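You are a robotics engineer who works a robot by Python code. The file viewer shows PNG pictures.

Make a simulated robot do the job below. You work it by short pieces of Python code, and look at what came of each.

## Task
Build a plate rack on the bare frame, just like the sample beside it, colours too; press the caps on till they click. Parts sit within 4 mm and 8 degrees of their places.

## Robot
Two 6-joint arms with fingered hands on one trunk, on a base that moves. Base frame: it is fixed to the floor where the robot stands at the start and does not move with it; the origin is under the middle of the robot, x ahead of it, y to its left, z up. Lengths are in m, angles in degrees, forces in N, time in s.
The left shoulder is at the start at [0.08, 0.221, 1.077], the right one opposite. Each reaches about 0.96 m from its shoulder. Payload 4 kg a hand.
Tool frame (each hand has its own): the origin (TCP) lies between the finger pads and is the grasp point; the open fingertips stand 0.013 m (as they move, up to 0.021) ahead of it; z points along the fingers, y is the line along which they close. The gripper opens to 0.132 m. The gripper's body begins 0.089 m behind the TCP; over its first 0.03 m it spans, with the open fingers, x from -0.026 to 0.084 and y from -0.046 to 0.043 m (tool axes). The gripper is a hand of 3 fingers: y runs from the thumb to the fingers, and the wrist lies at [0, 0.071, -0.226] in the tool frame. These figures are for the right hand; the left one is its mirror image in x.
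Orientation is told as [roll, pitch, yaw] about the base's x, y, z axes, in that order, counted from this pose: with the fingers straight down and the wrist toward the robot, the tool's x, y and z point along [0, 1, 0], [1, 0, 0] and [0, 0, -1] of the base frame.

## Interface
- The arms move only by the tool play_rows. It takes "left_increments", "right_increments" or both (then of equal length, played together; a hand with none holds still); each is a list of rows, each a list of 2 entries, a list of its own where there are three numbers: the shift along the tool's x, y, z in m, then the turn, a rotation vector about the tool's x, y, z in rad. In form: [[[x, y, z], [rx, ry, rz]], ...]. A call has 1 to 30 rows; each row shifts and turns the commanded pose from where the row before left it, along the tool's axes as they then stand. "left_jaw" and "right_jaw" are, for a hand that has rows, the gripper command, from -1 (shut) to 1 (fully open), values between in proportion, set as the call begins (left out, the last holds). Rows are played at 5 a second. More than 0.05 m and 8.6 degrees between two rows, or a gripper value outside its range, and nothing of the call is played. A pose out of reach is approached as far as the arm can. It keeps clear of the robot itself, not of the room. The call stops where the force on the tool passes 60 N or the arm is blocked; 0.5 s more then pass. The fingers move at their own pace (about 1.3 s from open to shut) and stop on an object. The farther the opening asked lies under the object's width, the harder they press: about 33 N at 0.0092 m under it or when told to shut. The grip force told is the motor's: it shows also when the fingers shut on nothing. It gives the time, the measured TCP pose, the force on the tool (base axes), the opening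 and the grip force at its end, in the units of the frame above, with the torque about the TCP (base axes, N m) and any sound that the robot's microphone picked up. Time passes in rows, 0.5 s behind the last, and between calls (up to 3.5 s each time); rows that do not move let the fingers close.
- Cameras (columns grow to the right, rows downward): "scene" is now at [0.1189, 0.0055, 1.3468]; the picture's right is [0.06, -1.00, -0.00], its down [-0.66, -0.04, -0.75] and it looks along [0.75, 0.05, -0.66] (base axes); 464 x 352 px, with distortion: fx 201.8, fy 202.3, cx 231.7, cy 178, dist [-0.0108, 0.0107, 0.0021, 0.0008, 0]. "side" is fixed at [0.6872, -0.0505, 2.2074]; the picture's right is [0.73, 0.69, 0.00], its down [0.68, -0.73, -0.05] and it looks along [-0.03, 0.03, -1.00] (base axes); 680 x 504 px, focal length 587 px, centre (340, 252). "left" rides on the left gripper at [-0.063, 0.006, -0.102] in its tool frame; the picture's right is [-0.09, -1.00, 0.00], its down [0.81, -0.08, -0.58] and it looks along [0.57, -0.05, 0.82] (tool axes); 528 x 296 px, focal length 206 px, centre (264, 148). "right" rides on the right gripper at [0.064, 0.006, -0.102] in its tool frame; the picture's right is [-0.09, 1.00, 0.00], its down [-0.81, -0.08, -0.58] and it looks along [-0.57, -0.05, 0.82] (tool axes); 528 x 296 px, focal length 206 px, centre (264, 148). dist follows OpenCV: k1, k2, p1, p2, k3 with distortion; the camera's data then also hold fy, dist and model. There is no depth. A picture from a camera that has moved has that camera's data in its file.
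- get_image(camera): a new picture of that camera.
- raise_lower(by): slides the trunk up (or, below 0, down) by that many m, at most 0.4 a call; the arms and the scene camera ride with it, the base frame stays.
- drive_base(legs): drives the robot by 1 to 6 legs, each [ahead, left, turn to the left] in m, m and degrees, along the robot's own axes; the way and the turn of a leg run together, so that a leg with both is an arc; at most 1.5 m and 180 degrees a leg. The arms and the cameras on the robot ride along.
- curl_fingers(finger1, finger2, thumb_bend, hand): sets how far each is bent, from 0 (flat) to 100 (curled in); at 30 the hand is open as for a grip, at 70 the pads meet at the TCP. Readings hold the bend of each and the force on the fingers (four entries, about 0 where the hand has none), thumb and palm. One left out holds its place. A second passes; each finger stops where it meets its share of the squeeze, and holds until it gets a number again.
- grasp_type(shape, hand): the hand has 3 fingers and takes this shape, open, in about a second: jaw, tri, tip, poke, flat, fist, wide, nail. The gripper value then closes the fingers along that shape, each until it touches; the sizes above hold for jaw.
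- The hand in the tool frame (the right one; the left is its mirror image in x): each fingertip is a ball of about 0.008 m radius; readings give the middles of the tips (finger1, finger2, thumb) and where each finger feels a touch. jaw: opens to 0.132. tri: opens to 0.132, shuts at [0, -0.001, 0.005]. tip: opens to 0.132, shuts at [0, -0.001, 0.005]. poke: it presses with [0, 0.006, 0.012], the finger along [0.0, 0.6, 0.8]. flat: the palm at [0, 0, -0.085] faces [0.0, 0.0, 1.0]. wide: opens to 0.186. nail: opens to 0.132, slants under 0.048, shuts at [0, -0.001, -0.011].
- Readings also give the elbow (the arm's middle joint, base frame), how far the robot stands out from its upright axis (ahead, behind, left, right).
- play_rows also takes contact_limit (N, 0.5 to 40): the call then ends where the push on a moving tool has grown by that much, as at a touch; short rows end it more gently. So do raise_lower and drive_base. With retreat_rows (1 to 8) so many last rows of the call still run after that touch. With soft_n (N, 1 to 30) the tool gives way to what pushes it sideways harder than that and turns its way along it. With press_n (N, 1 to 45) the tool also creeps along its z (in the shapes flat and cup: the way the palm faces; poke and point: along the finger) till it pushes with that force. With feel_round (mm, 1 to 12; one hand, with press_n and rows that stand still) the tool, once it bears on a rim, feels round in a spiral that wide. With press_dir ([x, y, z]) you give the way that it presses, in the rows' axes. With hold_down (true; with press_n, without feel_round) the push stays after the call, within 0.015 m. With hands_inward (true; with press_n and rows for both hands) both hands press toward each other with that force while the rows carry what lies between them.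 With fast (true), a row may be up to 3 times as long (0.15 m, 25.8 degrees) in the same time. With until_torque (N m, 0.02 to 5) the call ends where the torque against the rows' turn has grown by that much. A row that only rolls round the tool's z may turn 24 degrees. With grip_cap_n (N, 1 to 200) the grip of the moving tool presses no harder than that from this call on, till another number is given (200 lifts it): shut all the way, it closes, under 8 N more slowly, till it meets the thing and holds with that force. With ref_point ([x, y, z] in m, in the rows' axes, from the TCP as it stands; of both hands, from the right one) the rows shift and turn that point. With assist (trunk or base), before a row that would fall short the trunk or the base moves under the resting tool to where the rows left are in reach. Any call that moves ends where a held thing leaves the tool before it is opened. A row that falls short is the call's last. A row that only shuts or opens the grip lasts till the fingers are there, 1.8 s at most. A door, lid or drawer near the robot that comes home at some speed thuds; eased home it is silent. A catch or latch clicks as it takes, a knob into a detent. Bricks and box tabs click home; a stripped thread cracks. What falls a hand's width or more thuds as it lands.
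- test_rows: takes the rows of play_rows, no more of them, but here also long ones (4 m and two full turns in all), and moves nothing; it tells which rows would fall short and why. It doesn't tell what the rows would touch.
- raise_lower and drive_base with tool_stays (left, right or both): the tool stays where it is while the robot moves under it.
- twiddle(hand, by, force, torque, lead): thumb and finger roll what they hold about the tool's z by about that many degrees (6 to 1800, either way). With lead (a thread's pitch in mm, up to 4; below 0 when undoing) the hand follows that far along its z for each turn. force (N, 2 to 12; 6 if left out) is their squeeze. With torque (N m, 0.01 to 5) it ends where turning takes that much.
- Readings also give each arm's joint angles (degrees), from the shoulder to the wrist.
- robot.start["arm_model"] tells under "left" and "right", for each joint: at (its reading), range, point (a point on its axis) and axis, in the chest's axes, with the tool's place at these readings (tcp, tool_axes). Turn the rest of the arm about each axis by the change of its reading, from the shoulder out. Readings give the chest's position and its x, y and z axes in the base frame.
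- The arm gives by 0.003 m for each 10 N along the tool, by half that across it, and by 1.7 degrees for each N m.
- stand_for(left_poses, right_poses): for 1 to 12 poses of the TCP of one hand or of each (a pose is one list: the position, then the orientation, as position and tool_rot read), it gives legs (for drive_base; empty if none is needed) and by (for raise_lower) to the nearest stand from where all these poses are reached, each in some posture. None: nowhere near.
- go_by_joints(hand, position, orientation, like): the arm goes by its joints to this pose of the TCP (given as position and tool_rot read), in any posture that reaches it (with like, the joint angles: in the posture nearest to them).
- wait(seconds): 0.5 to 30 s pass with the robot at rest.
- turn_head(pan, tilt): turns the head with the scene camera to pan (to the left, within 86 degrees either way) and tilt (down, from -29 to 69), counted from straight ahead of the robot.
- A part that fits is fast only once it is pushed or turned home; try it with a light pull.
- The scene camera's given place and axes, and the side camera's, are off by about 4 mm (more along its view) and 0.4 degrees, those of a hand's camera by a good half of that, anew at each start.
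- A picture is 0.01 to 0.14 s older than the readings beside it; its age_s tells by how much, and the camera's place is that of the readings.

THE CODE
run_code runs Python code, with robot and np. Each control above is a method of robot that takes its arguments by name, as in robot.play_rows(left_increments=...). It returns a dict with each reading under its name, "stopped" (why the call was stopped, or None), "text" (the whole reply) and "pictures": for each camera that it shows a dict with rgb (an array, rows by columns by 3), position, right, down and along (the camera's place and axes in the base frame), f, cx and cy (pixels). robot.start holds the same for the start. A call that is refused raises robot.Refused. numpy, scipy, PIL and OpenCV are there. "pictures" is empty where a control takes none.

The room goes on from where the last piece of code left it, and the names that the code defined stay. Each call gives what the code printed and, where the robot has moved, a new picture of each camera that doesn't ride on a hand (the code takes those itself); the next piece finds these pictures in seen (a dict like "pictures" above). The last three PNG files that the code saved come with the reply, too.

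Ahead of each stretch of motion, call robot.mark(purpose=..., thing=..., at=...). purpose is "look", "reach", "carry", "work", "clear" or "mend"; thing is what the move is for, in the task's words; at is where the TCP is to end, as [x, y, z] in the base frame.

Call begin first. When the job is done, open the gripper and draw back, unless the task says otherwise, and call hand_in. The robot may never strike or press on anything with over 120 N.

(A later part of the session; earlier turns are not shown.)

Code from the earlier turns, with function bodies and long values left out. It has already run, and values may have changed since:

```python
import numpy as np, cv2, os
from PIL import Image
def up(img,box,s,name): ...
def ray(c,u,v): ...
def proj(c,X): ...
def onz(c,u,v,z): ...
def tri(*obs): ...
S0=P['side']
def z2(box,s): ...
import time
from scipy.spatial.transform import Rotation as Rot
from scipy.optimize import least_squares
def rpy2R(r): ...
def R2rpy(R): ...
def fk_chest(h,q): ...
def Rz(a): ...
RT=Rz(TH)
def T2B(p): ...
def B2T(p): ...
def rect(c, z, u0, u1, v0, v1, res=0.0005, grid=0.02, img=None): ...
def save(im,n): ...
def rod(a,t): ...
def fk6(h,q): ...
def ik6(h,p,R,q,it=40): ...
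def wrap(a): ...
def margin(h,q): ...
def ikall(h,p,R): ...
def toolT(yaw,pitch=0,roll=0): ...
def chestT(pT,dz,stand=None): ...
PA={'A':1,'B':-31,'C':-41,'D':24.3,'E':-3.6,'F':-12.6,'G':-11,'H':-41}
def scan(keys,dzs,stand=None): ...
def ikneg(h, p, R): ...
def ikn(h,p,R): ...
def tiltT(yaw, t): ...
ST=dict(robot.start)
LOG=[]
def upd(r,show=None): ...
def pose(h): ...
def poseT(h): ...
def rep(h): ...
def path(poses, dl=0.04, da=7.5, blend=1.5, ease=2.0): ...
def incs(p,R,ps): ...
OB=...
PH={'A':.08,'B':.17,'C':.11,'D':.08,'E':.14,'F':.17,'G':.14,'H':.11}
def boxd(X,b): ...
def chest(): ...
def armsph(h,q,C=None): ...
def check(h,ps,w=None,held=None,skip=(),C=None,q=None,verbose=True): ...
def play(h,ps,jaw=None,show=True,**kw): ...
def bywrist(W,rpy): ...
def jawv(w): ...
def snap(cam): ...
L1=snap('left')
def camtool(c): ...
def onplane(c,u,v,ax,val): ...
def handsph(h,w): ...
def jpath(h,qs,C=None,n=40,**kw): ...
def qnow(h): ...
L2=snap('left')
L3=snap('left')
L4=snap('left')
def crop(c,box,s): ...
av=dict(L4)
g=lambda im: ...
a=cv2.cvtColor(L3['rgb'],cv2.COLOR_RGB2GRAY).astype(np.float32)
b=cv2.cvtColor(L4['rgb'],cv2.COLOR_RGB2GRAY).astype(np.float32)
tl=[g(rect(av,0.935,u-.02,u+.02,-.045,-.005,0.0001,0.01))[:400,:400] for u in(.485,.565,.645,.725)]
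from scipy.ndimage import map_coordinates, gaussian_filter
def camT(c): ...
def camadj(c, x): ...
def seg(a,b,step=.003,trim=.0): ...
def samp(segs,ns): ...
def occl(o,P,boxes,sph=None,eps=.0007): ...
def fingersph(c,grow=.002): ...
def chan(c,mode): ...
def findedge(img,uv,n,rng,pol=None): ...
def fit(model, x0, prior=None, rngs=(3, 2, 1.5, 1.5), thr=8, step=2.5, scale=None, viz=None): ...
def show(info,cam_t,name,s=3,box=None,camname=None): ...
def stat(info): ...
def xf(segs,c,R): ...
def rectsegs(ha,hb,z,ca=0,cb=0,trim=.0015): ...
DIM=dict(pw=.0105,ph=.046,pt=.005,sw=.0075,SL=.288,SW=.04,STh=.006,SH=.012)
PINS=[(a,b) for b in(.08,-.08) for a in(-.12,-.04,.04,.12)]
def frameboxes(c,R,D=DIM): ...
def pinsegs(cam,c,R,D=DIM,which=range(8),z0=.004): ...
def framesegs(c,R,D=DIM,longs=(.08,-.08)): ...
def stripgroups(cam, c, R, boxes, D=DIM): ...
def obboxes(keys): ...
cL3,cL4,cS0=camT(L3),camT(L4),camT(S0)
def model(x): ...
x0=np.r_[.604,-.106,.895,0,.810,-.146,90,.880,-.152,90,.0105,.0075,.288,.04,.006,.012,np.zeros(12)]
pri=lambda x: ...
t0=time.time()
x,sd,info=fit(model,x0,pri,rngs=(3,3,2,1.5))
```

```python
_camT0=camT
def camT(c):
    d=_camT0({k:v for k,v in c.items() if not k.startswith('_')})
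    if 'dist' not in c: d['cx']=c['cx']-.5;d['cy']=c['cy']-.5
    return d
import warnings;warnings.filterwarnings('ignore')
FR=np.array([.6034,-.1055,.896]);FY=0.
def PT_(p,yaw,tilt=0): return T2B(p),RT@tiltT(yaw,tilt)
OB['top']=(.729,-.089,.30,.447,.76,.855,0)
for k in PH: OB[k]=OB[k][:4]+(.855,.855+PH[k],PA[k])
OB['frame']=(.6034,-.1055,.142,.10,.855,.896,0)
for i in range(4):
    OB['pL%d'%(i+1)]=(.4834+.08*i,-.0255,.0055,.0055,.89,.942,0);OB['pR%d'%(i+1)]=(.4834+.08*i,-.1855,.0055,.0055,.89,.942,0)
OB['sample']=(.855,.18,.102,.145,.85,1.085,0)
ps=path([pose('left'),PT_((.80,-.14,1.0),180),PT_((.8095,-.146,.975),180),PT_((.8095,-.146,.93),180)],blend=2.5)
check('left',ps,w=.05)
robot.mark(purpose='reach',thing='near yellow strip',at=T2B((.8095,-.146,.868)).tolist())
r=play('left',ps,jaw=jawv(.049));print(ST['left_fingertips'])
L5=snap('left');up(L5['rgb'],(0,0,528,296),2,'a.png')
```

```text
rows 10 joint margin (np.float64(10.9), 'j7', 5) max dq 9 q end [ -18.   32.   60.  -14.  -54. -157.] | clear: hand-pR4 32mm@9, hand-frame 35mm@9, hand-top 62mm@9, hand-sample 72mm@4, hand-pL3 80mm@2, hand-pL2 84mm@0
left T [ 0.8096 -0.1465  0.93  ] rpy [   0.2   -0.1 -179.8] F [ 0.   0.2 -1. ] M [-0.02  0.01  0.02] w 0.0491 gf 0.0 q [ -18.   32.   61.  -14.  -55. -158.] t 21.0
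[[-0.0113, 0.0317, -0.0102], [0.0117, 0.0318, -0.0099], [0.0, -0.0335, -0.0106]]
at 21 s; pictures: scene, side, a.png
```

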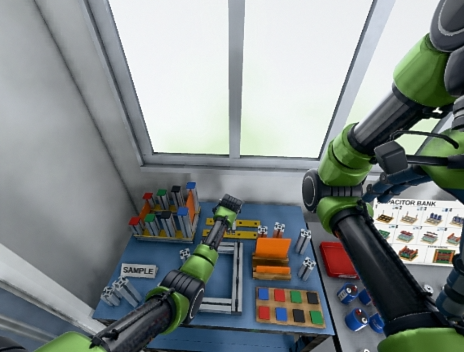

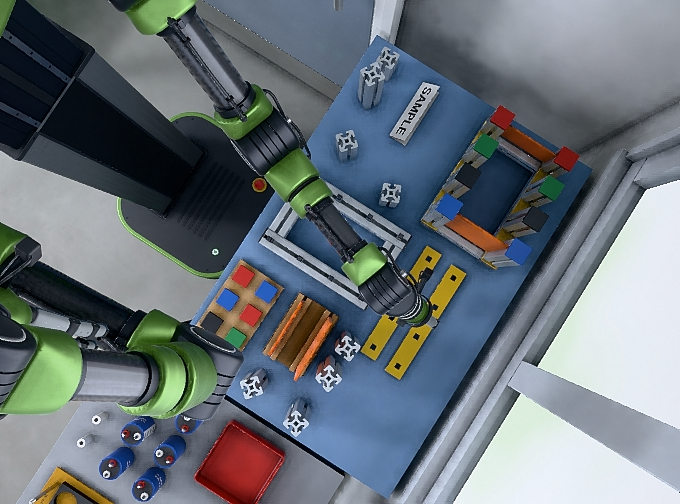

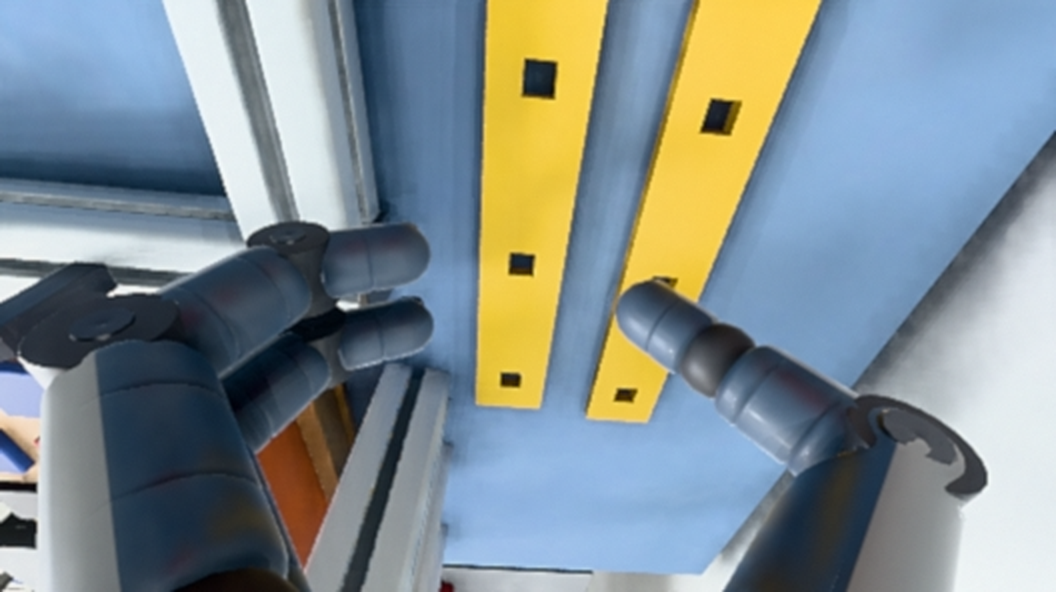

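```python
Lt=camtool(L5);Lt['cx']-=.5;Lt['cy']-=.5
print('tips proj',proj(Lt,L5['tips'])*2+1)
for n,(x,y,pl) in {'f mid':(103,323,-.0235),'f mid outer':(20,348,-.0235),'f dist':(290,234,-.0215),'f dist outer':(247,240,-.0215),'f midlink outer a':(160,292,-.014),'f midlink outer b':(243,251,-.014),'th mid':(920,437,-.012),'th mid outer':(986,480,-.012),'th dist':(715,360,0),'tip':(405,250,-.012)}.items():
    print(n,onplane(Lt,x/2-.5,y/2-.5,0,pl))
up(L5['rgb'],(0,90,240,240),5,'b.png')
```

```text
tips proj [[405.8704 251.2808]
 [412.1697 320.6608]
 [645.246  306.1353]]
f mid [-0.0235  0.0614 -0.0578]
f mid outer [-0.0235  0.067  -0.0635]
f dist [-0.0215  0.0517 -0.0243]
f dist outer [-0.0215  0.0584 -0.0282]
f midlink outer a [-0.014   0.0717 -0.0377]
f midlink outer b [-0.014   0.0657 -0.0205]
th mid [-0.012  -0.066  -0.0598]
th mid outer [-0.012  -0.0706 -0.0672]
th dist [ 0.     -0.0458 -0.0308]
tip [-0.012   0.0317 -0.0108]
at 21 s; pictures: b.png
```

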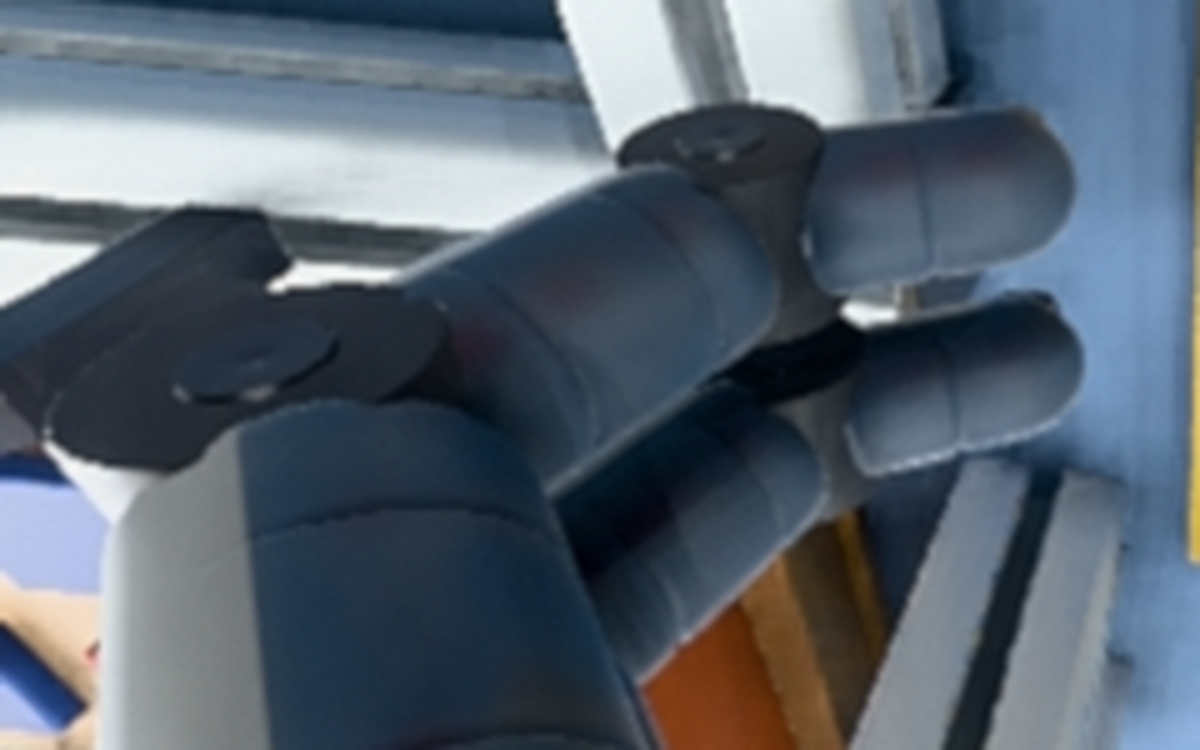

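```python
import inspect
_fe=findedge
def findedge(img,uv,n,rng,pol=None):
    t,g_=_fe(img,uv,n,rng,pol);return t,np.maximum(g_,0)
def fingersph(c,grow=.002):
    if 'tool' not in c: return None
    p,R=c['tool'];p=B2T(p);R=RT.T@R;H=handsph(c['cam'],c['w'])[:21].reshape(3,7,4).copy();S=[]
    tp=c['tips'];H[0,0,:3]=tp[np.argmax(tp[:2,0])];H[1,0,:3]=tp[np.argmin(tp[:2,0])];H[2,0,:3]=tp[2]
    if tp[2,2]<-.003:
        H[:,2:6,1]+=np.sign(H[:,2:6,1])*np.array([.006,.008,.010,.006])
    H[:,1,:3]=(H[:,0,:3]+H[:,2,:3])/2
    for f in H:
        for a,b in zip(f[:-1],f[1:]):
            for t in(0,.33,.66):S.append(a*(1-t)+b*t)
    S=np.array(S);return np.c_[S[:,:3]@R.T+p,S[:,3]+grow]
cL4,cL5,cS0=camT(L4),camT(L5),camT(S0)
def model(x):
    D=dict(DIM,pw=x[10],sw=x[11],SL=x[12],SW=x[13],STh=x[14],SH=x[15])
    c=x[:3];R=Rz(x[3]);B=frameboxes(c,R,D)+obboxes('ABCDEFGH');G=[]
    for cam in(camadj(cL4,x[16:22]),camadj(cS0,x[22:28]),camadj(cL5,x[28:34])):
        s,i=framesegs(c,R,D);G.append(dict(cam=cam,segs=s,inside=i,mode='g',boxes=B))
        if 'tool' in cam:
            s,i=pinsegs(cam,c,R,D);G.append(dict(cam=cam,segs=s,inside=i,mode='g',boxes=B))
        for k in(4,7):G+=stripgroups(cam,np.array([x[k],x[k+1],x[2]-.04+x[14]]),Rz(x[k+2]),B,D)
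    return G
x0=np.r_[x[:28],np.zeros(6)]
pri=lambda x:np.r_[x[16:19]/7e-4,x[19:22]/.003,x[22:25]/.005,x[25:28]/.007,x[28:31]/7e-4,x[31:34]/.003]
x,sd,info=fit(model,x0,pri,rngs=(4,3,2,1.5));print(x);stat(info)
show(info,cL5,'a.png',2)
c5=camadj(cL5,x[28:34]);print(c5['position'],cL5['position'],poseT('left')[0])
XA=x.copy()
```

```text
Traceback (most recent call last):
  File "code24", line 27, in <module>
    x0=np.r_[x[:28],np.zeros(6)]
             ~^^^^^
TypeError: 'int' object is not subscriptable
at 21 s; pictures: none, as the robot has not moved
```

```python
x0=np.r_[.6034,-.1055,.8967,0,.8095,-.1459,90,.8804,-.1526,90,.0105,.0079,.288,.04,.006,.012,np.zeros(6),0,0,-.0102,.0017,-.0024,.0012,np.zeros(6)]
pri=lambda x:np.r_[x[16:19]/7e-4,x[19:22]/.003,x[22:25]/.005,x[25:28]/.007,x[28:31]/7e-4,x[31:34]/.003]
XA,sd,info=fit(model,x0,pri,rngs=(4,3,2,1.5));print(XA);stat(info)
show(info,cL5,'a.png',2)
c5=camadj(cL5,XA[28:34]);print(c5['position'],cL5['position'],poseT('left')[0])
```

```text
[ 0.6044 -0.1043  0.8967  0.0906  0.8106 -0.1445 90.2312  0.8817 -0.1509 90.1894  0.0107  0.008   0.2879  0.0403  0.006   0.0121  0.0004 -0.0009 -0.0003
 -0.0003  0.0022 -0.0006  0.0011 -0.0014 -0.0105  0.0012 -0.0026 -0.0009 -0.0002  0.0009  0.0005 -0.0017  0.0022 -0.0016]
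fit: 339/0.20 77/0.18 107/0.26 16/0.17 64/0.15 13/0.11 196/0.12 106/0.03 16/0.06 108/0.07 16/0.10 104/0.13 14/0.19 125/0.08 32/0.14 109/0.15 22/0.15
[ 0.8043 -0.082   1.0328] [ 0.8044 -0.081   1.0327] [ 0.8096 -0.1465  0.93  ]
at 21 s; pictures: a.png
```

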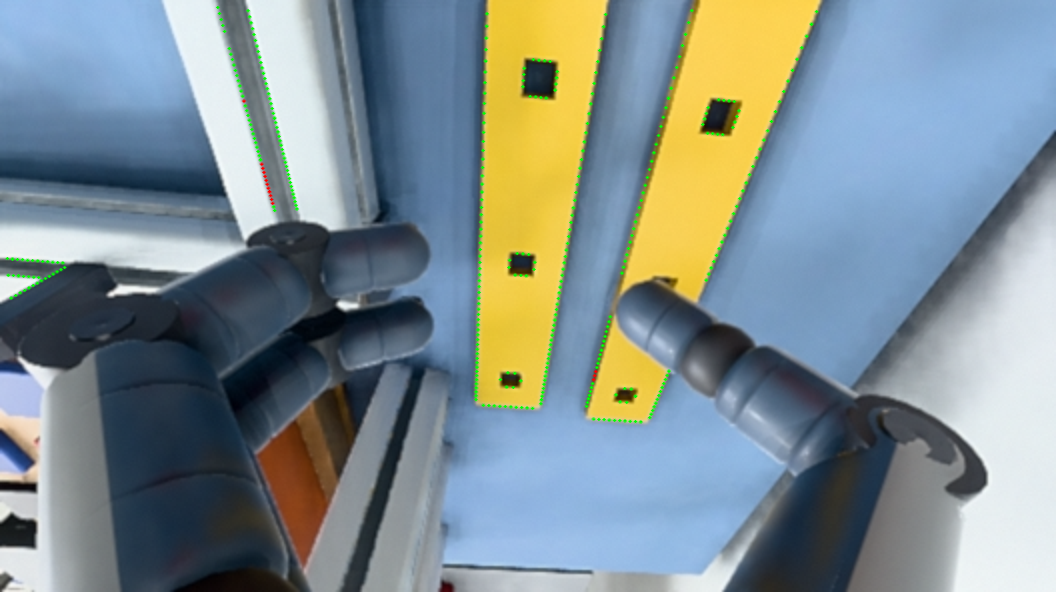

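```python
def goT(h,wps,jaw=None,chk=True,**kw):
    pk={k:kw.pop(k) for k in('dl','da','blend','ease') if k in kw};ck={k:kw.pop(k) for k in('w','held','skip') if k in kw}
    ps=path([pose(h)]+[(T2B(p),RT@R) for p,R in wps],**pk)
    if chk: check(h,ps,**ck)
    return play(h,ps,jaw=jaw,**kw)
def down(h,d,step=.004,**kw):
    p,R=pose(h);n=int(np.ceil(abs(d)/step));v=(R.T@np.array([0,0,-d/n])).tolist()
    return upd(getattr(robot,'play_rows')(**{h+'_increments':[[v,[0,0,0]]]*n},**kw),h)
def still(h,n=2,jaw=None,**kw):
    a={h+'_increments':[[[0,0,0],[0,0,0]]]*n}
    if jaw is not None:a[h+'_jaw']=jaw
    return upd(robot.play_rows(**a,**kw),h)
r=goT('left',[((.813,-.1445,.90),toolT(180.1)),((.813,-.1445,.872),toolT(180.1))],dl=.025,chk=False)
r=down('left',.026,step=.002,contact_limit=3)
print(r['text'])
L6=snap('left');up(L6['rgb'],(0,0,528,296),2,'a.png')
```

```text
left T [ 0.8136 -0.1448  0.8716] rpy [  0.    0.1 179.9] F [ 0.8 -0.2  0.6] M [-0.01  0.03 -0.01] w 0.0491 gf 0.1 q [ -18.   34.   47.  -17.  -44. -154.] t 22.3
STOPPED: stopped in row 13 (left hand): the force on the tool changed by as much as was asked; the commanded pose now lies on the row's line, as far along as the tool got
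left T [ 0.8142 -0.1448  0.8498] rpy [  0.    0.  179.9] F [ 1.2 -0.4 -0.4] M [-0.02  0.09 -0.01] w 0.0487 gf 0.1 q [ -18.   36.   40.  -19.  -39. -151.] t 25.5
time_s: 25.5
left_position: [0.8269, 0.0074, 0.8498]
left_tool_rot: [0.0, 0.0, -169.5]
left_ft_force: [1.3, -0.2, -0.4]
left_moment: [-0.04, 0.08, -0.01]
left_grip_width: 0.0487
left_finger_force: 0.1
left_shape: nail
left_bend: [59.0, 59.0, 48.0]
left_finger forces: [0.7, 0.8, 0.0, 0.0, 0.1, 0.0]
left_fingertips: [[-0.0113, 0.0317, -0.0102], [0.0117, 0.0318, -0.0099], [0.0, -0.0335, -0.0106]]
left_touch: [[-0.0108, 0.07, -0.0435], [0.0127, 0.0685, -0.0435], -]
left_joint angles: [-17.8, 36.3, 0.0, 40.0, -18.6, -39.0, -151.4]
left_elbow: [0.4345, 0.036, 1.1964]
right_position: [0.45, -0.3145, 1.5222]
right_tool_rot: [0.0, 0.2, 10.4]
right_ft_force: [0.1, 0.5, 0.7]
right_moment: [-0.02, 0.02, 0.0]
right_grip_width: 0.1318
right_finger_force: 0.0
right_shape: jaw
right_bend: [30.0, 30.0, 30.0]
right_finger forces: [0.0, 0.0, 0.1, 0.0, 0.0, 0.1]
right_fingertips: [[0.0123, 0.0739, 0.0057], [-0.0114, 0.0737, 0.0052], [-0.0006, -0.0742, 0.0039]]
right_joint angles: [-4.0, 76.3, 0.0, 129.3, -2.8, 114.5, 1.9]
right_elbow: [0.6217, -0.2737, 1.4234]
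left joints allow a turn about the tool's z of: [10.0, -30.0]
trunk travel left (down, up): [-0.728, 0.112]
robot x, y, heading: [0.1451, -0.1632, 10.3]
stands out: [0.785, 0.29, 0.31, 0.298]
chest position: [0.1489, -0.1626, 1.4757]
chest axes: [[0.9837, 0.1799, -0.0036], [-0.1799, 0.9837, 0.0004], [0.0037, 0.0002, 1.0]]
head pan, tilt: [3.7, 41.3]
stopped in row 13 (left hand): the force on the tool changed by as much as was asked; the commanded pose now lies on the row's line, as far along as the tool got
at 26 s; pictures: scene, side, a.png
```

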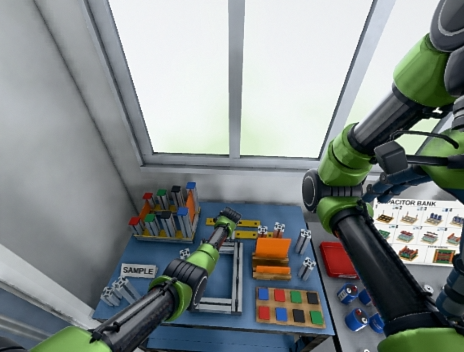

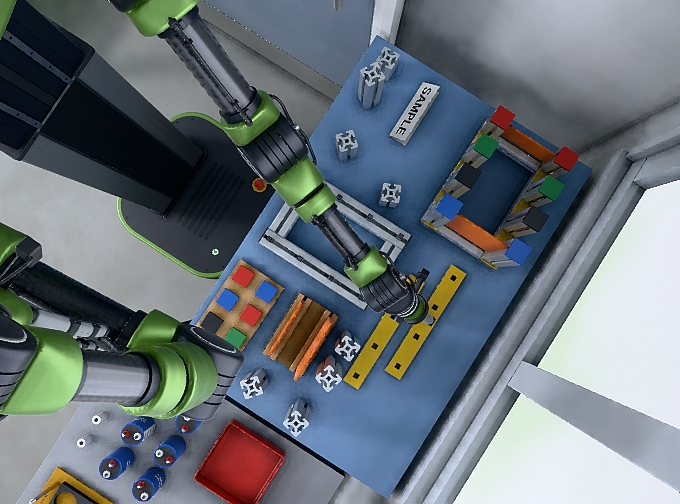

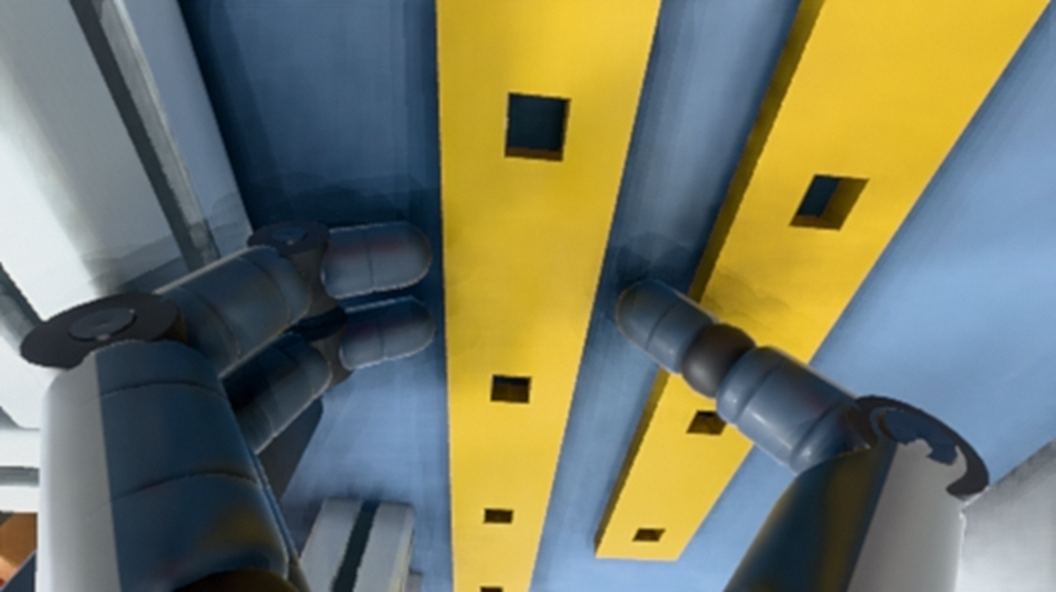

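```python
S1=snap('side');C2=snap('scene')
save(np.vstack([rect(S0,0.857,0.68,.95,-0.50,0.10,0.0005,0.05),rect(S1,0.857,0.68,.95,-0.50,0.10,0.0005,0.05)]),'a.png')
d=np.abs(S1['rgb'].astype(float)/S1['rgb'].mean()-S0['rgb'].astype(float)/S0['rgb'].mean()).mean(2)
save(cv2.resize(np.clip(d*300,0,255).astype(np.uint8),None,fx=2,fy=2),'b.png')
print(LOG[-2]['text'])
```

```text
time_s: 22.3
left_position: [0.8264, 0.0073, 0.8716]
left_tool_rot: [0.0, 0.1, -169.5]
left_ft_force: [0.8, -0.1, 0.6]
left_moment: [-0.02, 0.03, -0.01]
left_grip_width: 0.0491
left_finger_force: 0.1
left_shape: nail
left_bend: [58.0, 58.0, 48.0]
left_finger forces: [0.1, 0.0, 0.0, 0.0, 0.1, 0.0]
left_fingertips: [[-0.0113, 0.0317, -0.0102], [0.0117, 0.0318, -0.0099], [0.0, -0.0335, -0.0106]]
left_joint angles: [-17.9, 34.4, 0.0, 46.9, -16.9, -43.7, -153.6]
left_elbow: [0.4225, 0.0394, 1.1896]
right_position: [0.4495, -0.3146, 1.5223]
right_tool_rot: [0.0, 0.2, 10.4]
right_ft_force: [-0.1, 0.3, 0.0]
right_moment: [0.0, 0.03, 0.01]
right_grip_width: 0.1318
right_finger_force: 0.0
right_shape: jaw
right_bend: [30.0, 30.0, 30.0]
right_finger forces: [0.1, 0.0, 0.0, 0.0, 0.1, 0.0]
right_fingertips: [[0.0123, 0.0739, 0.0057], [-0.0114, 0.0737, 0.0052], [-0.0006, -0.0742, 0.0039]]
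right_joint angles: [-4.0, 76.3, 0.0, 129.3, -2.8, 114.5, 1.9]
right_elbow: [0.6217, -0.2737, 1.4234]
left joints allow a turn about the tool's z of: [10.0, -40.0]
trunk travel left (down, up): [-0.728, 0.112]
robot x, y, heading: [0.1451, -0.1632, 10.3]
stands out: [0.785, 0.29, 0.31, 0.298]
chest position: [0.1476, -0.1626, 1.4759]
chest axes: [[0.9837, 0.18, -0.0033], [-0.18, 0.9837, 0.0004], [0.0033, 0.0002, 1.0]]
head pan, tilt: [3.7, 41.3]
at 26 s; pictures: a.png, b.png
```

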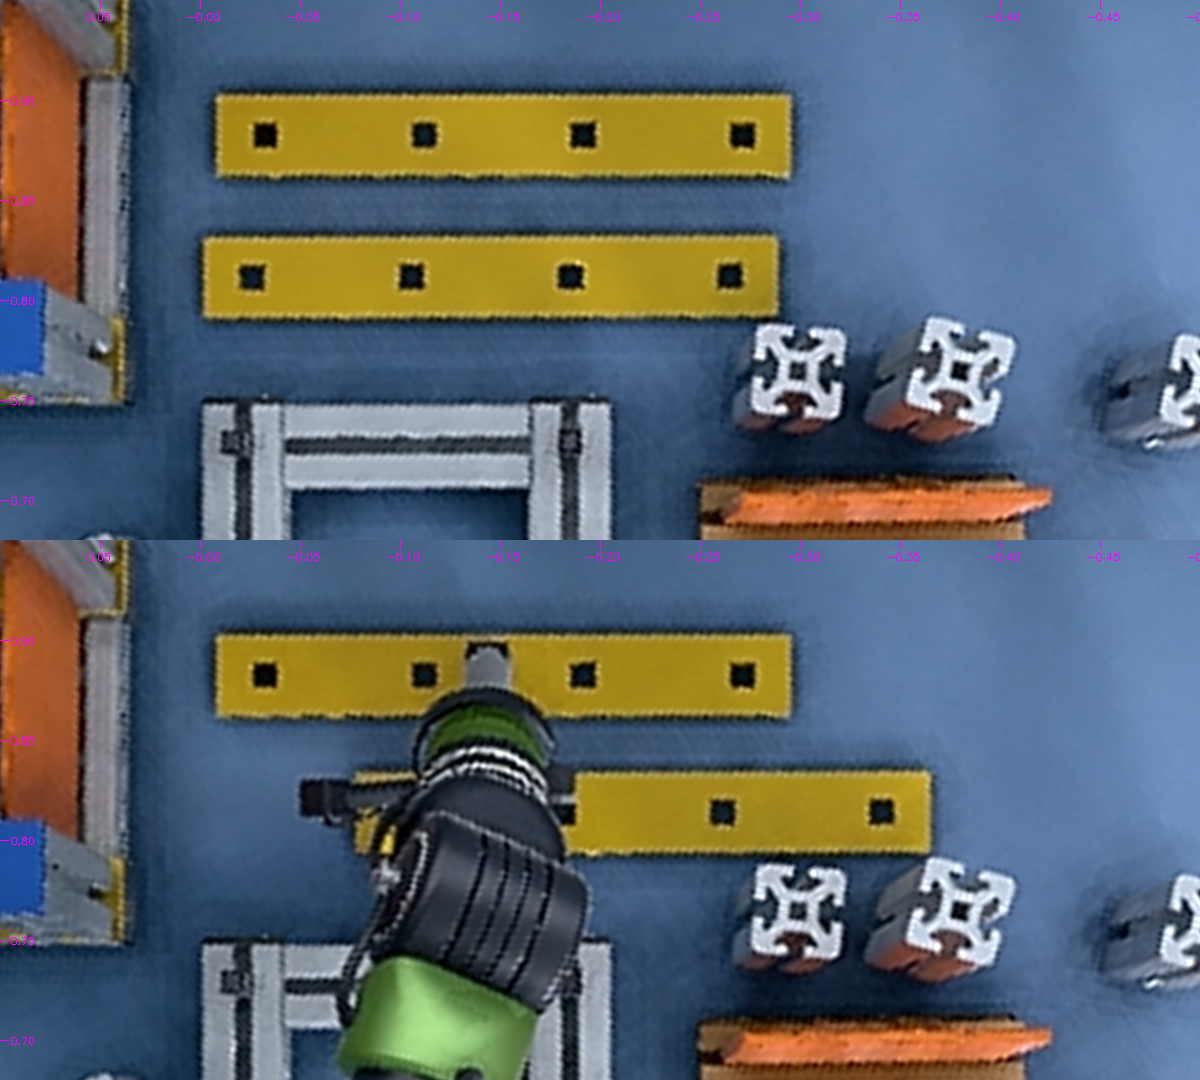

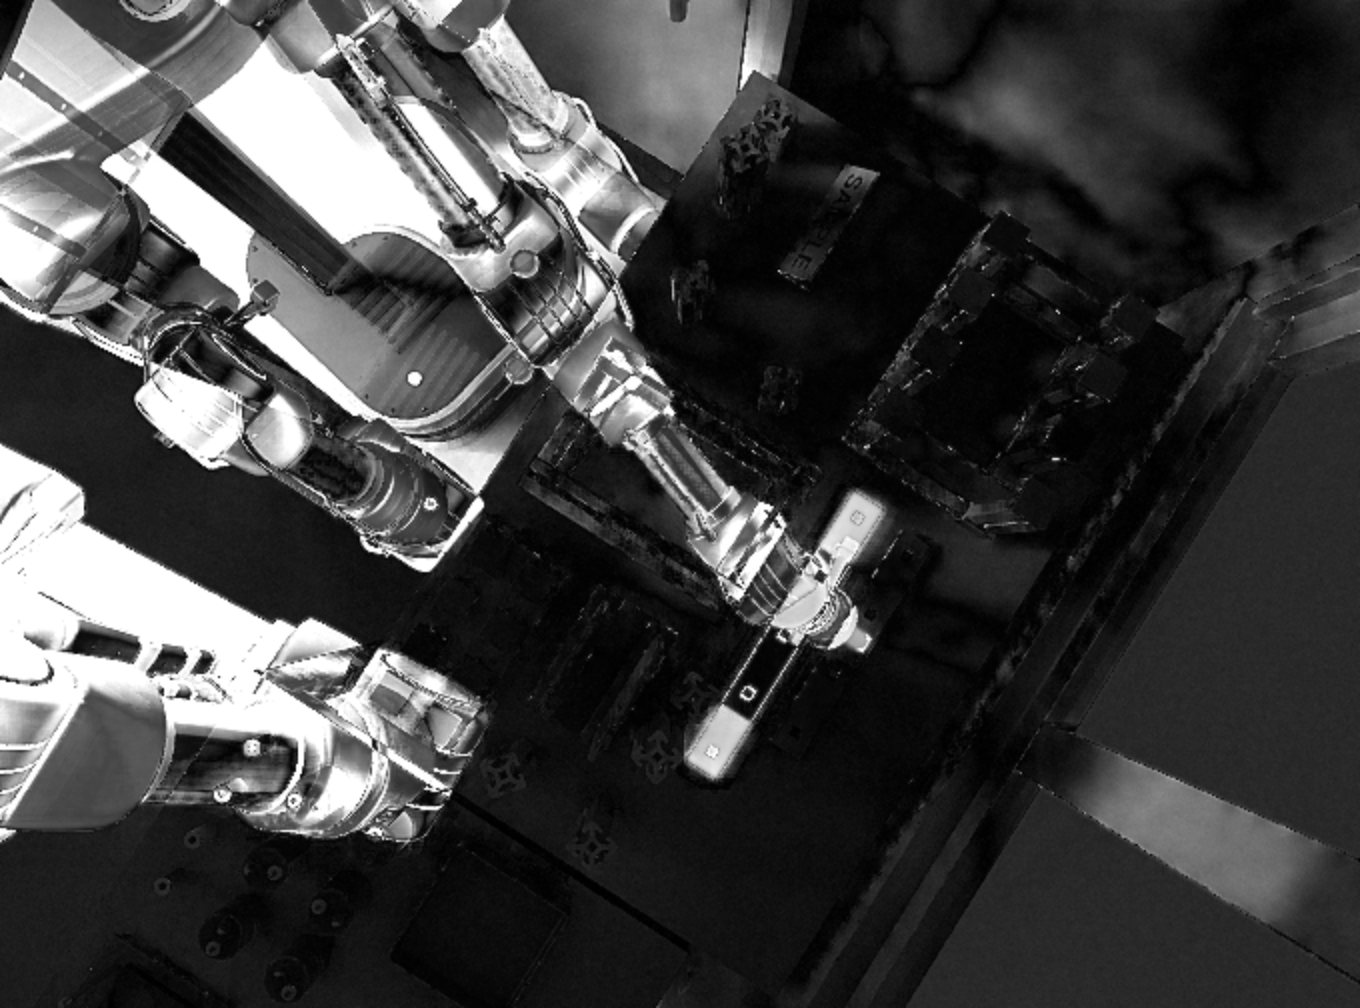

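```python
cL6,cS1=camT(L6),camadj(camT(S1),XA[22:28])
def model(x):
    B=frameboxes(XA[:3],Rz(XA[3]))+obboxes('ABCDEFGH');G=[]
    D=dict(DIM,STh=x[8])
    G+=stripgroups(cL6,x[:3],Rz(x[3]),B,D)+stripgroups(cL6,np.r_[x[4:6],x[2]],Rz(x[7]),B,D)
    return G
xx,sd,info=fit(model,[.813,-.2205,.8615,90,.8817,-.151,0,90,.006],lambda x:x[6:7],rngs=(6,4,2,1.5));print(xx);stat(info);show(info,cL6,'a.png',2)
print(cL6['position'],poseT('left')[0],camtool(L6)['position'],camtool(L5)['position'])
```

```text
[ 0.8133 -0.2201  0.8623 90.0871  0.8821 -0.1503  0.     90.0184  0.0072]
fit: 142/0.06 53/0.28 110/0.11 46/0.31
[ 0.8094 -0.0798  0.9528] [ 0.8142 -0.1448  0.8498] [-0.0651  0.0048 -0.103 ] [-0.0652  0.0051 -0.1029]
at 26 s; pictures: a.png
```

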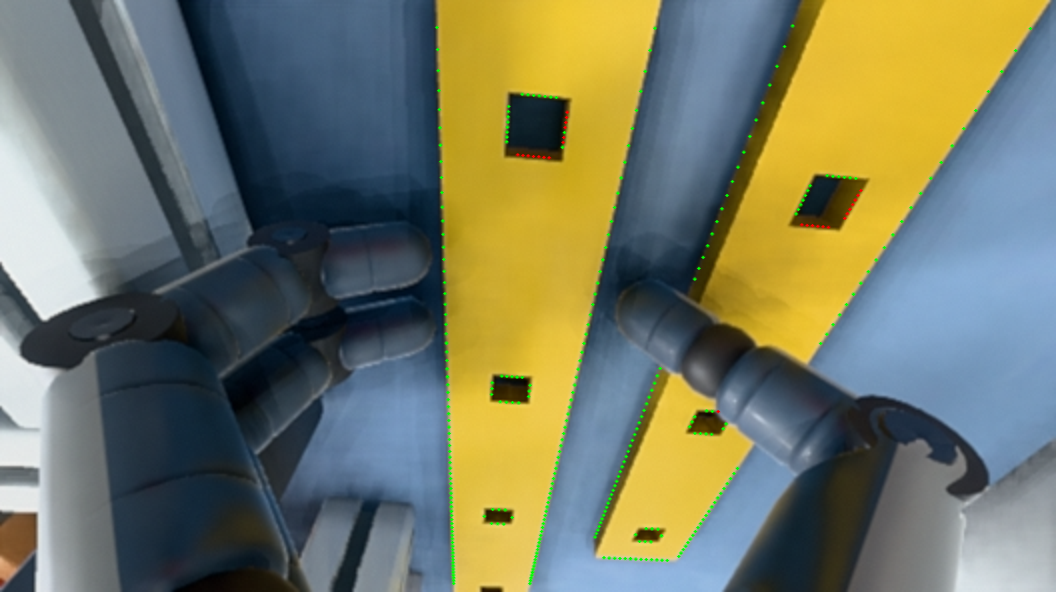

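```python
robot.mark(purpose='mend',thing='near yellow strip, which has shifted',at=T2B((.8155,-.2195,.85)).tolist())
r=goT('left',[((.8155,-.15,.872),toolT(180.1)),((.8155,-.2195,.872),toolT(180.1)),((.8155,-.2195,.859),toolT(180.1))],dl=.02,blend=1.0)
r=down('left',.014,step=.002,contact_limit=3)
print(ST.get('left_touch'),ST['left_finger forces'])
L7=snap('left');up(L7['rgb'],(0,0,528,296),2,'a.png')
```

```text
IK fails at row 7
rows 8 joint margin (np.float64(10.1), 'j4', 7) max dq 9 q end [ -24.   51.   12.  -32.  -30. -132.] | clear: hand-top -14mm@0, hand-frame 8mm@0, hand-E 12mm@7, arm-panT 16mm@7, hand-panT 16mm@7, hand-pR4 21mm@4
left T [ 0.8155 -0.2207  0.8571] rpy [ -0.1   0.2 179.9] F [-0.6 -0.2  0.5] M [-0.02  0.02 -0.01] w 0.0486 gf 0.2 q [ -25.   51.   14.  -32.  -31. -132.] t 27.9
  > left hand out of reach, approached as far as the arm can: row 5 (row 5: the arm is stretched; short by 0.004 m and 0.0 degrees)
left T [ 0.8136 -0.2203  0.8523] rpy [ -0.1   0.1 179.9] F [-1.2  0.6  0.5] M [-0.03  0.01  0.  ] w 0.0486 gf 0.1 q [ -25.   52.   11.  -34.  -29. -130.] t 29.2
[[-0.0108, 0.07, -0.0435], [0.0127, 0.0685, -0.0435], None] [0.0, 0.1, 0.1, 0.1, 0.1, 0.1]
at 29 s; pictures: scene, side, a.png
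```

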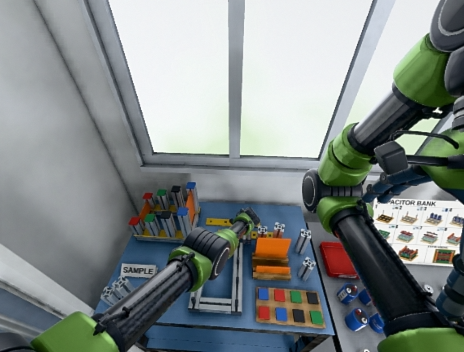

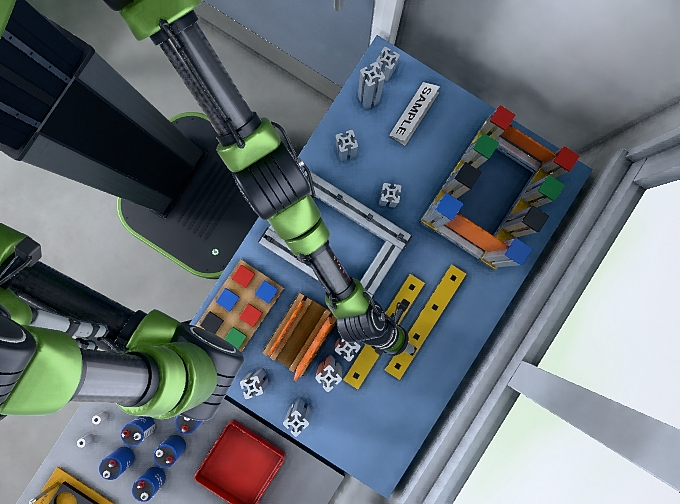

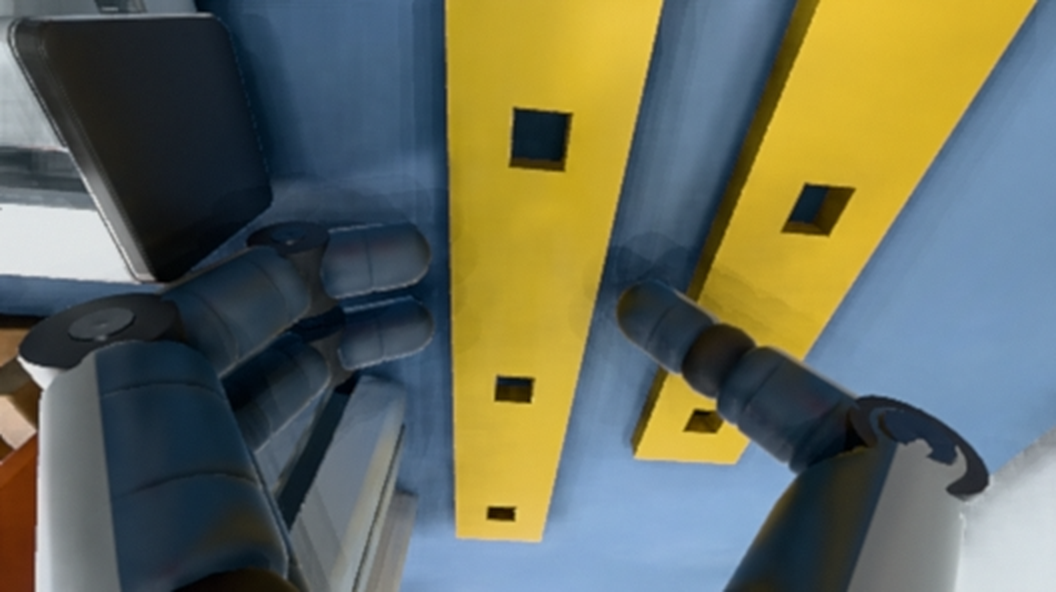

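```python
def upd(r,show=None):
    for k in [k for k in ST if k.endswith('_touch') or 'sound' in k]: del ST[k]
    for k,v in r.items():
        if k not in('pictures',): ST[k]=v
    LOG.append({k:v for k,v in r.items() if k!='pictures'})
    if r.get('stopped'): print('STOPPED:',r['stopped'])
    for ln in r['text'].split('\n'):
        key=ln.split(':')[0]
        if (key not in r or any(w in ln.lower() for w in('sound','click','thud'))) and ln!=r.get('stopped') and ln.strip(): print('  >',ln)
    if show: rep(show)
    return r
robot.mark(purpose='reach',thing='near yellow strip',at=T2B((.8136,-.2203,.849)).tolist())
r=upd(robot.raise_lower(by=-.008,contact_limit=3),'left');print(ST.get('left_touch'),ST['left_finger forces'],ST['chest position'])
L8=snap('left');up(L8['rgb'],(0,0,528,296),2,'a.png')
```

```text
STOPPED: the force on the tool changed by as much as was asked; the commanded pose is now the measured one
left T [ 0.8129 -0.2214  0.8489] rpy [ -0.1   0.2 179.9] F [-0.2 -1.   2.2] M [ 0.05 -0.02  0.1 ] w 0.0486 gf 0.1 q [ -25.   51.   11.  -34.  -30. -130.] t 30.4
[[-0.0186, 0.0649, -0.0417], None, [0.0014, -0.0341, -0.0014]] [0.8, 0.0, 0.0, 0.1, 1.6, 0.0] [0.149, -0.1627, 1.4731]
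at 30 s; pictures: scene, side, a.png
```

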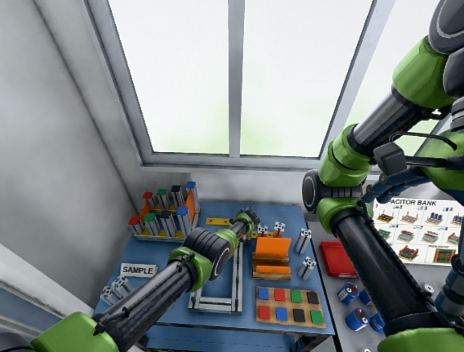

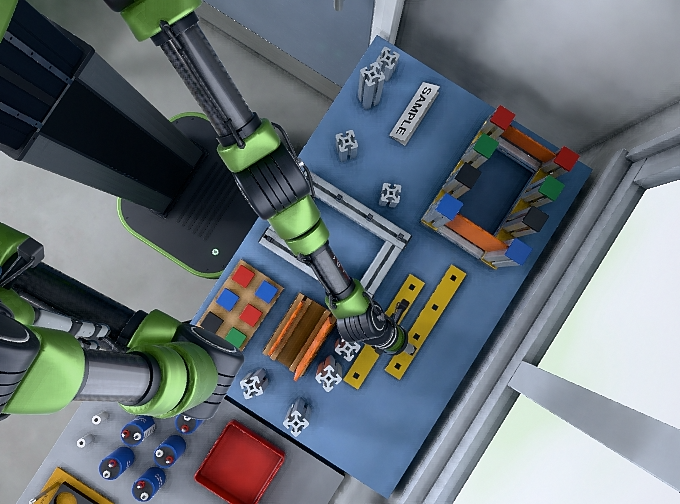

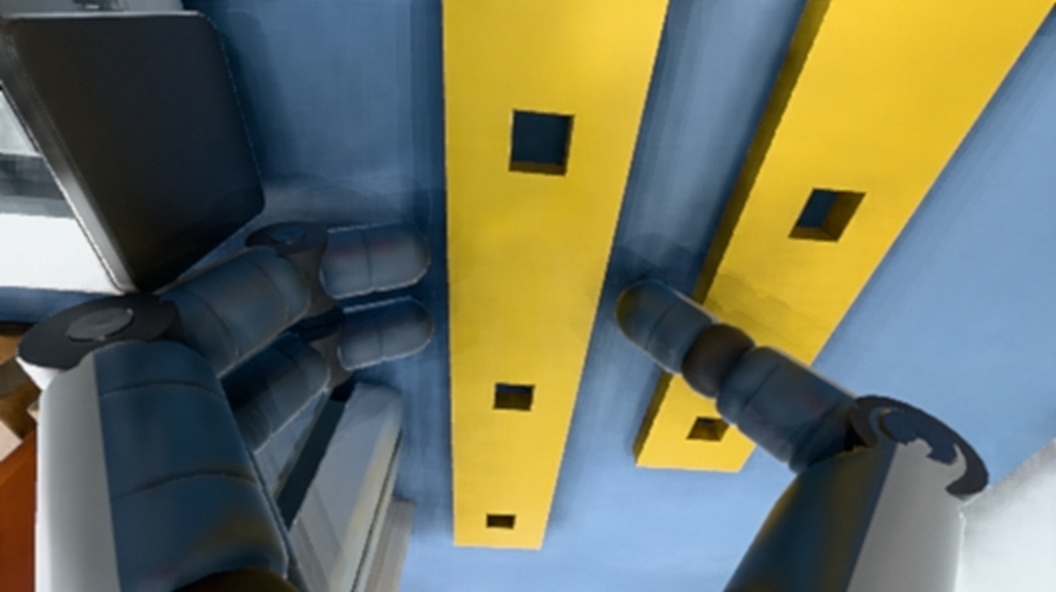

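```python
r=still('left',1,jaw=-1,grip_cap_n=15);print(ST.get('left_touch'),ST['left_finger forces'],ST['left_fingertips'])
robot.mark(purpose='carry',thing='yellow strip',at=T2B((.604,-.185,.89)).tolist())
if 0.033<ST['left_grip_width']<0.046:
    r=down('left',-.024,step=.008);print(ST.get('left_touch'),ST['left_finger forces'],ST['left_fingertips'])
L9=snap('left');up(L9['rgb'],(0,0,528,296),2,'a.png')
```

```text
left T [ 0.8125 -0.222   0.8498] rpy [ -0.1   0.2 179.9] F [-2.  -0.3  7. ] M [-0.02 -0.19  0.02] w 0.0344 gf 7.8 q [ -25.   51.   11.  -34.  -29. -130.] t 31.6
[[-0.0121, 0.0202, -0.0081], [0.0121, 0.0201, -0.0077], [0.0001, -0.0193, -0.0083]] [3.8, 3.8, 0.0, 0.0, 8.7, 0.0] [[-0.0121, 0.0245, -0.0106], [0.0114, 0.0257, -0.0101], [0.0003, -0.0232, -0.0142]]
left T [ 0.8111 -0.2195  0.8734] rpy [  0.    0.1 179.9] F [ 0.4  0.4 -1.8] M [ 0.02  0.02 -0.03] w 0.0292 gf 15.2 q [ -25.   41.   36.  -24.  -42. -142.] t 33.0
[[-0.0127, 0.0188, -0.0031], [0.011, 0.0193, -0.0031], [0.0003, -0.0211, -0.0034]] [6.2, 6.6, 0.1, 0.0, 12.9, 0.0] [[-0.0121, 0.0236, -0.0113], [0.0116, 0.024, -0.0097], [0.0002, -0.0217, -0.013]]
at 33 s; pictures: scene, side, a.png
```

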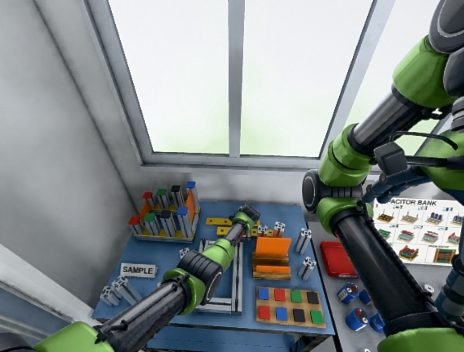

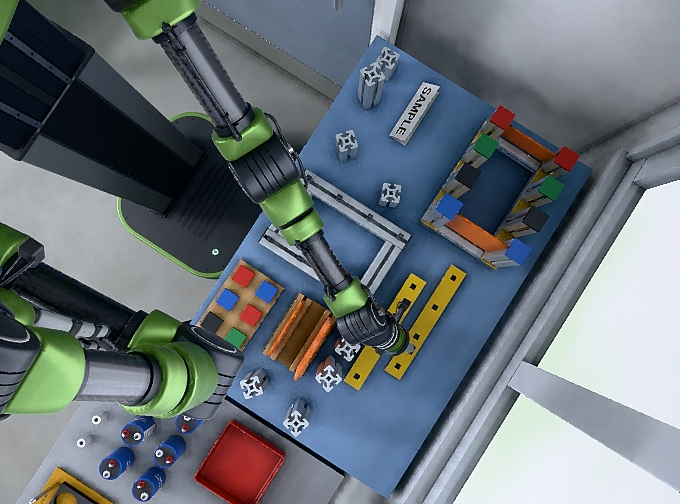

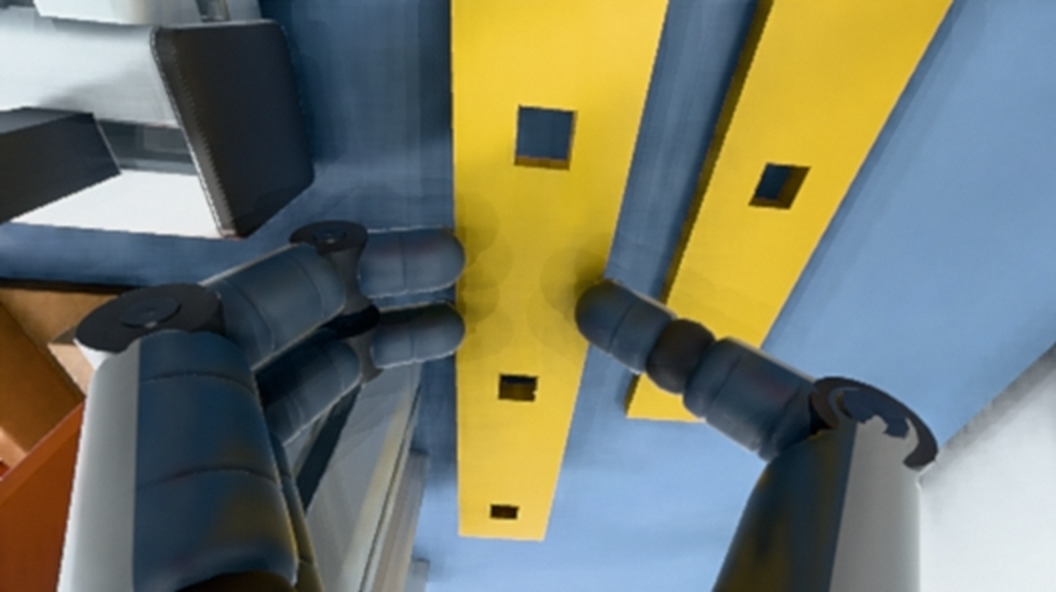

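```python
def toolcam(c):
    d=camtool({k:v for k,v in c.items() if not k.startswith('_')});d['cx']-=.5;d['cy']-=.5
    return d
def fitstrip_hand(c,viz=None):
    ct=camT(c);p,R=c['tool'];p=B2T(p);R=RT.T@R;Rs=np.diag([1,-1,-1.])
    def model(x):
        return stripgroups(ct,p+R@x[:3],R@Rot.from_rotvec(np.radians(x[3:6])).as_matrix()@Rs,[],dict(DIM,STh=.007))
    xx,sd,info=fit(model,[0,0,-.011,0,0,0],None,rngs=(8,5,3,1.5,1.5));stat(info)
    if viz:show(info,ct,viz,2)
    return xx
for c in(L8,L9):print(fitstrip_hand(c,'a.png'),camtool(c)['position'])
up(L9['rgb'],(170,90,360,200),6,'b.png')
```

```text
fit: 131/0.06 51/0.25
[-0.0012  0.0004 -0.0141 -0.0653 -0.0663 -0.1798] [-0.0646  0.0053 -0.1039]
fit: 112/0.08 50/0.24
[-0.0014 -0.0014 -0.0101  0.8623 -0.0797 -0.3398] [-0.0646  0.0045 -0.1039]
at 33 s; pictures: a.png, b.png
```

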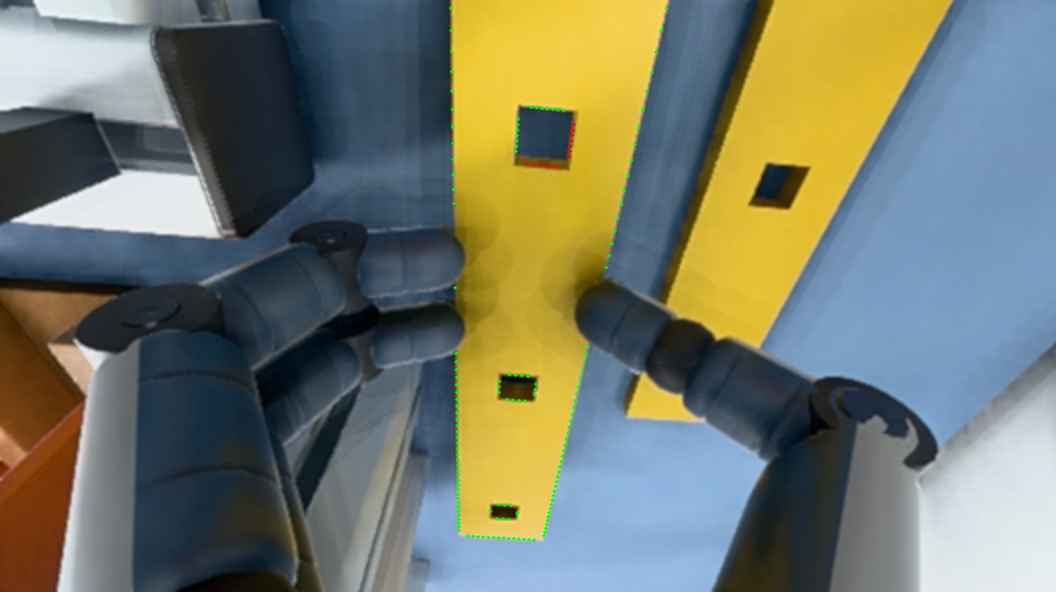

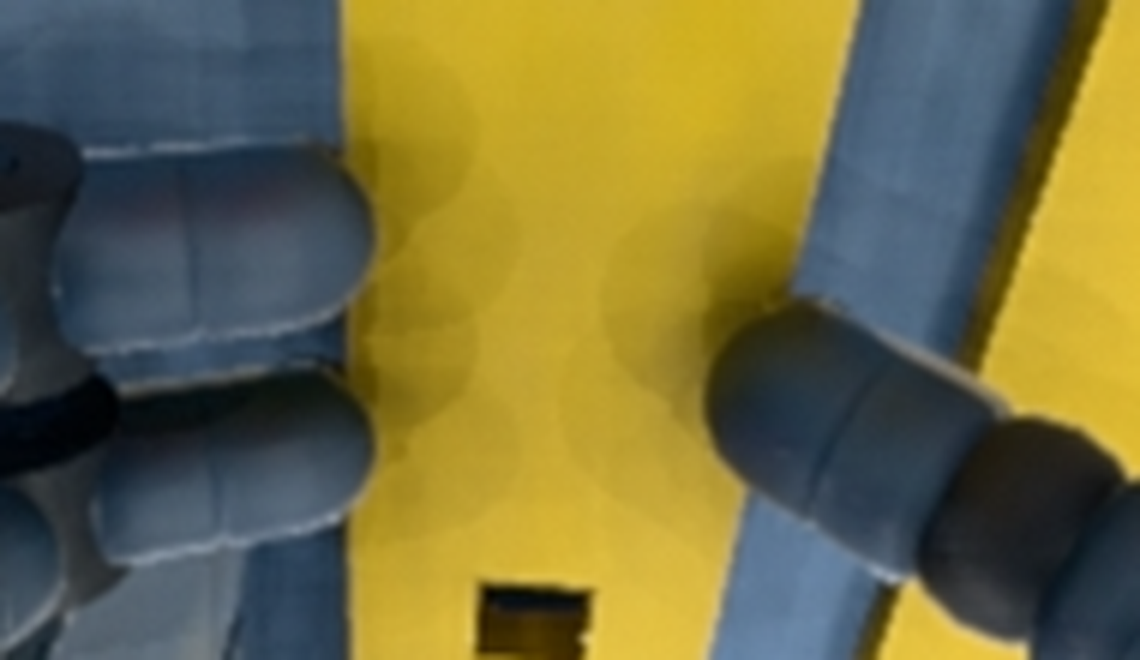

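```python
r=upd(robot.wait(seconds=2),'left');print(ST.get('left_touch'),ST['left_finger forces'],ST['left_fingertips'])
L10=snap('left');print(fitstrip_hand(L10),camtool(L10)['position'])
a=chan(camT(L9),'y')[...,0];b=chan(camT(L10),'y')[...,0]
print(cv2.phaseCorrelate(a[30:110,240:310].copy(),b[30:110,240:310].copy()))
```

```text
left T [ 0.8105 -0.2195  0.8736] rpy [  0.    0.1 179.9] F [-0.4 -0.2 -1. ] M [-0.01 -0.02  0.03] w 0.0293 gf 15.0 q [ -25.   41.   36.  -24.  -42. -142.] t 35.0
[[-0.0126, 0.0189, -0.0035], [0.0106, 0.0189, -0.003], [-0.0003, -0.0214, -0.0032]] [6.4, 6.9, 0.0, 0.0, 13.3, 0.1] [[-0.0123, 0.0237, -0.01], [0.0116, 0.024, -0.0097], [0.0002, -0.0217, -0.013]]
fit: 112/0.08 50/0.25
[-0.0014 -0.0014 -0.0101  0.8908 -0.0881 -0.3409] [-0.0646  0.0044 -0.1039]
((-0.07454909566490642, -0.016753937970023003), 0.9675291419029236)
at 35 s; pictures: scene, side
```

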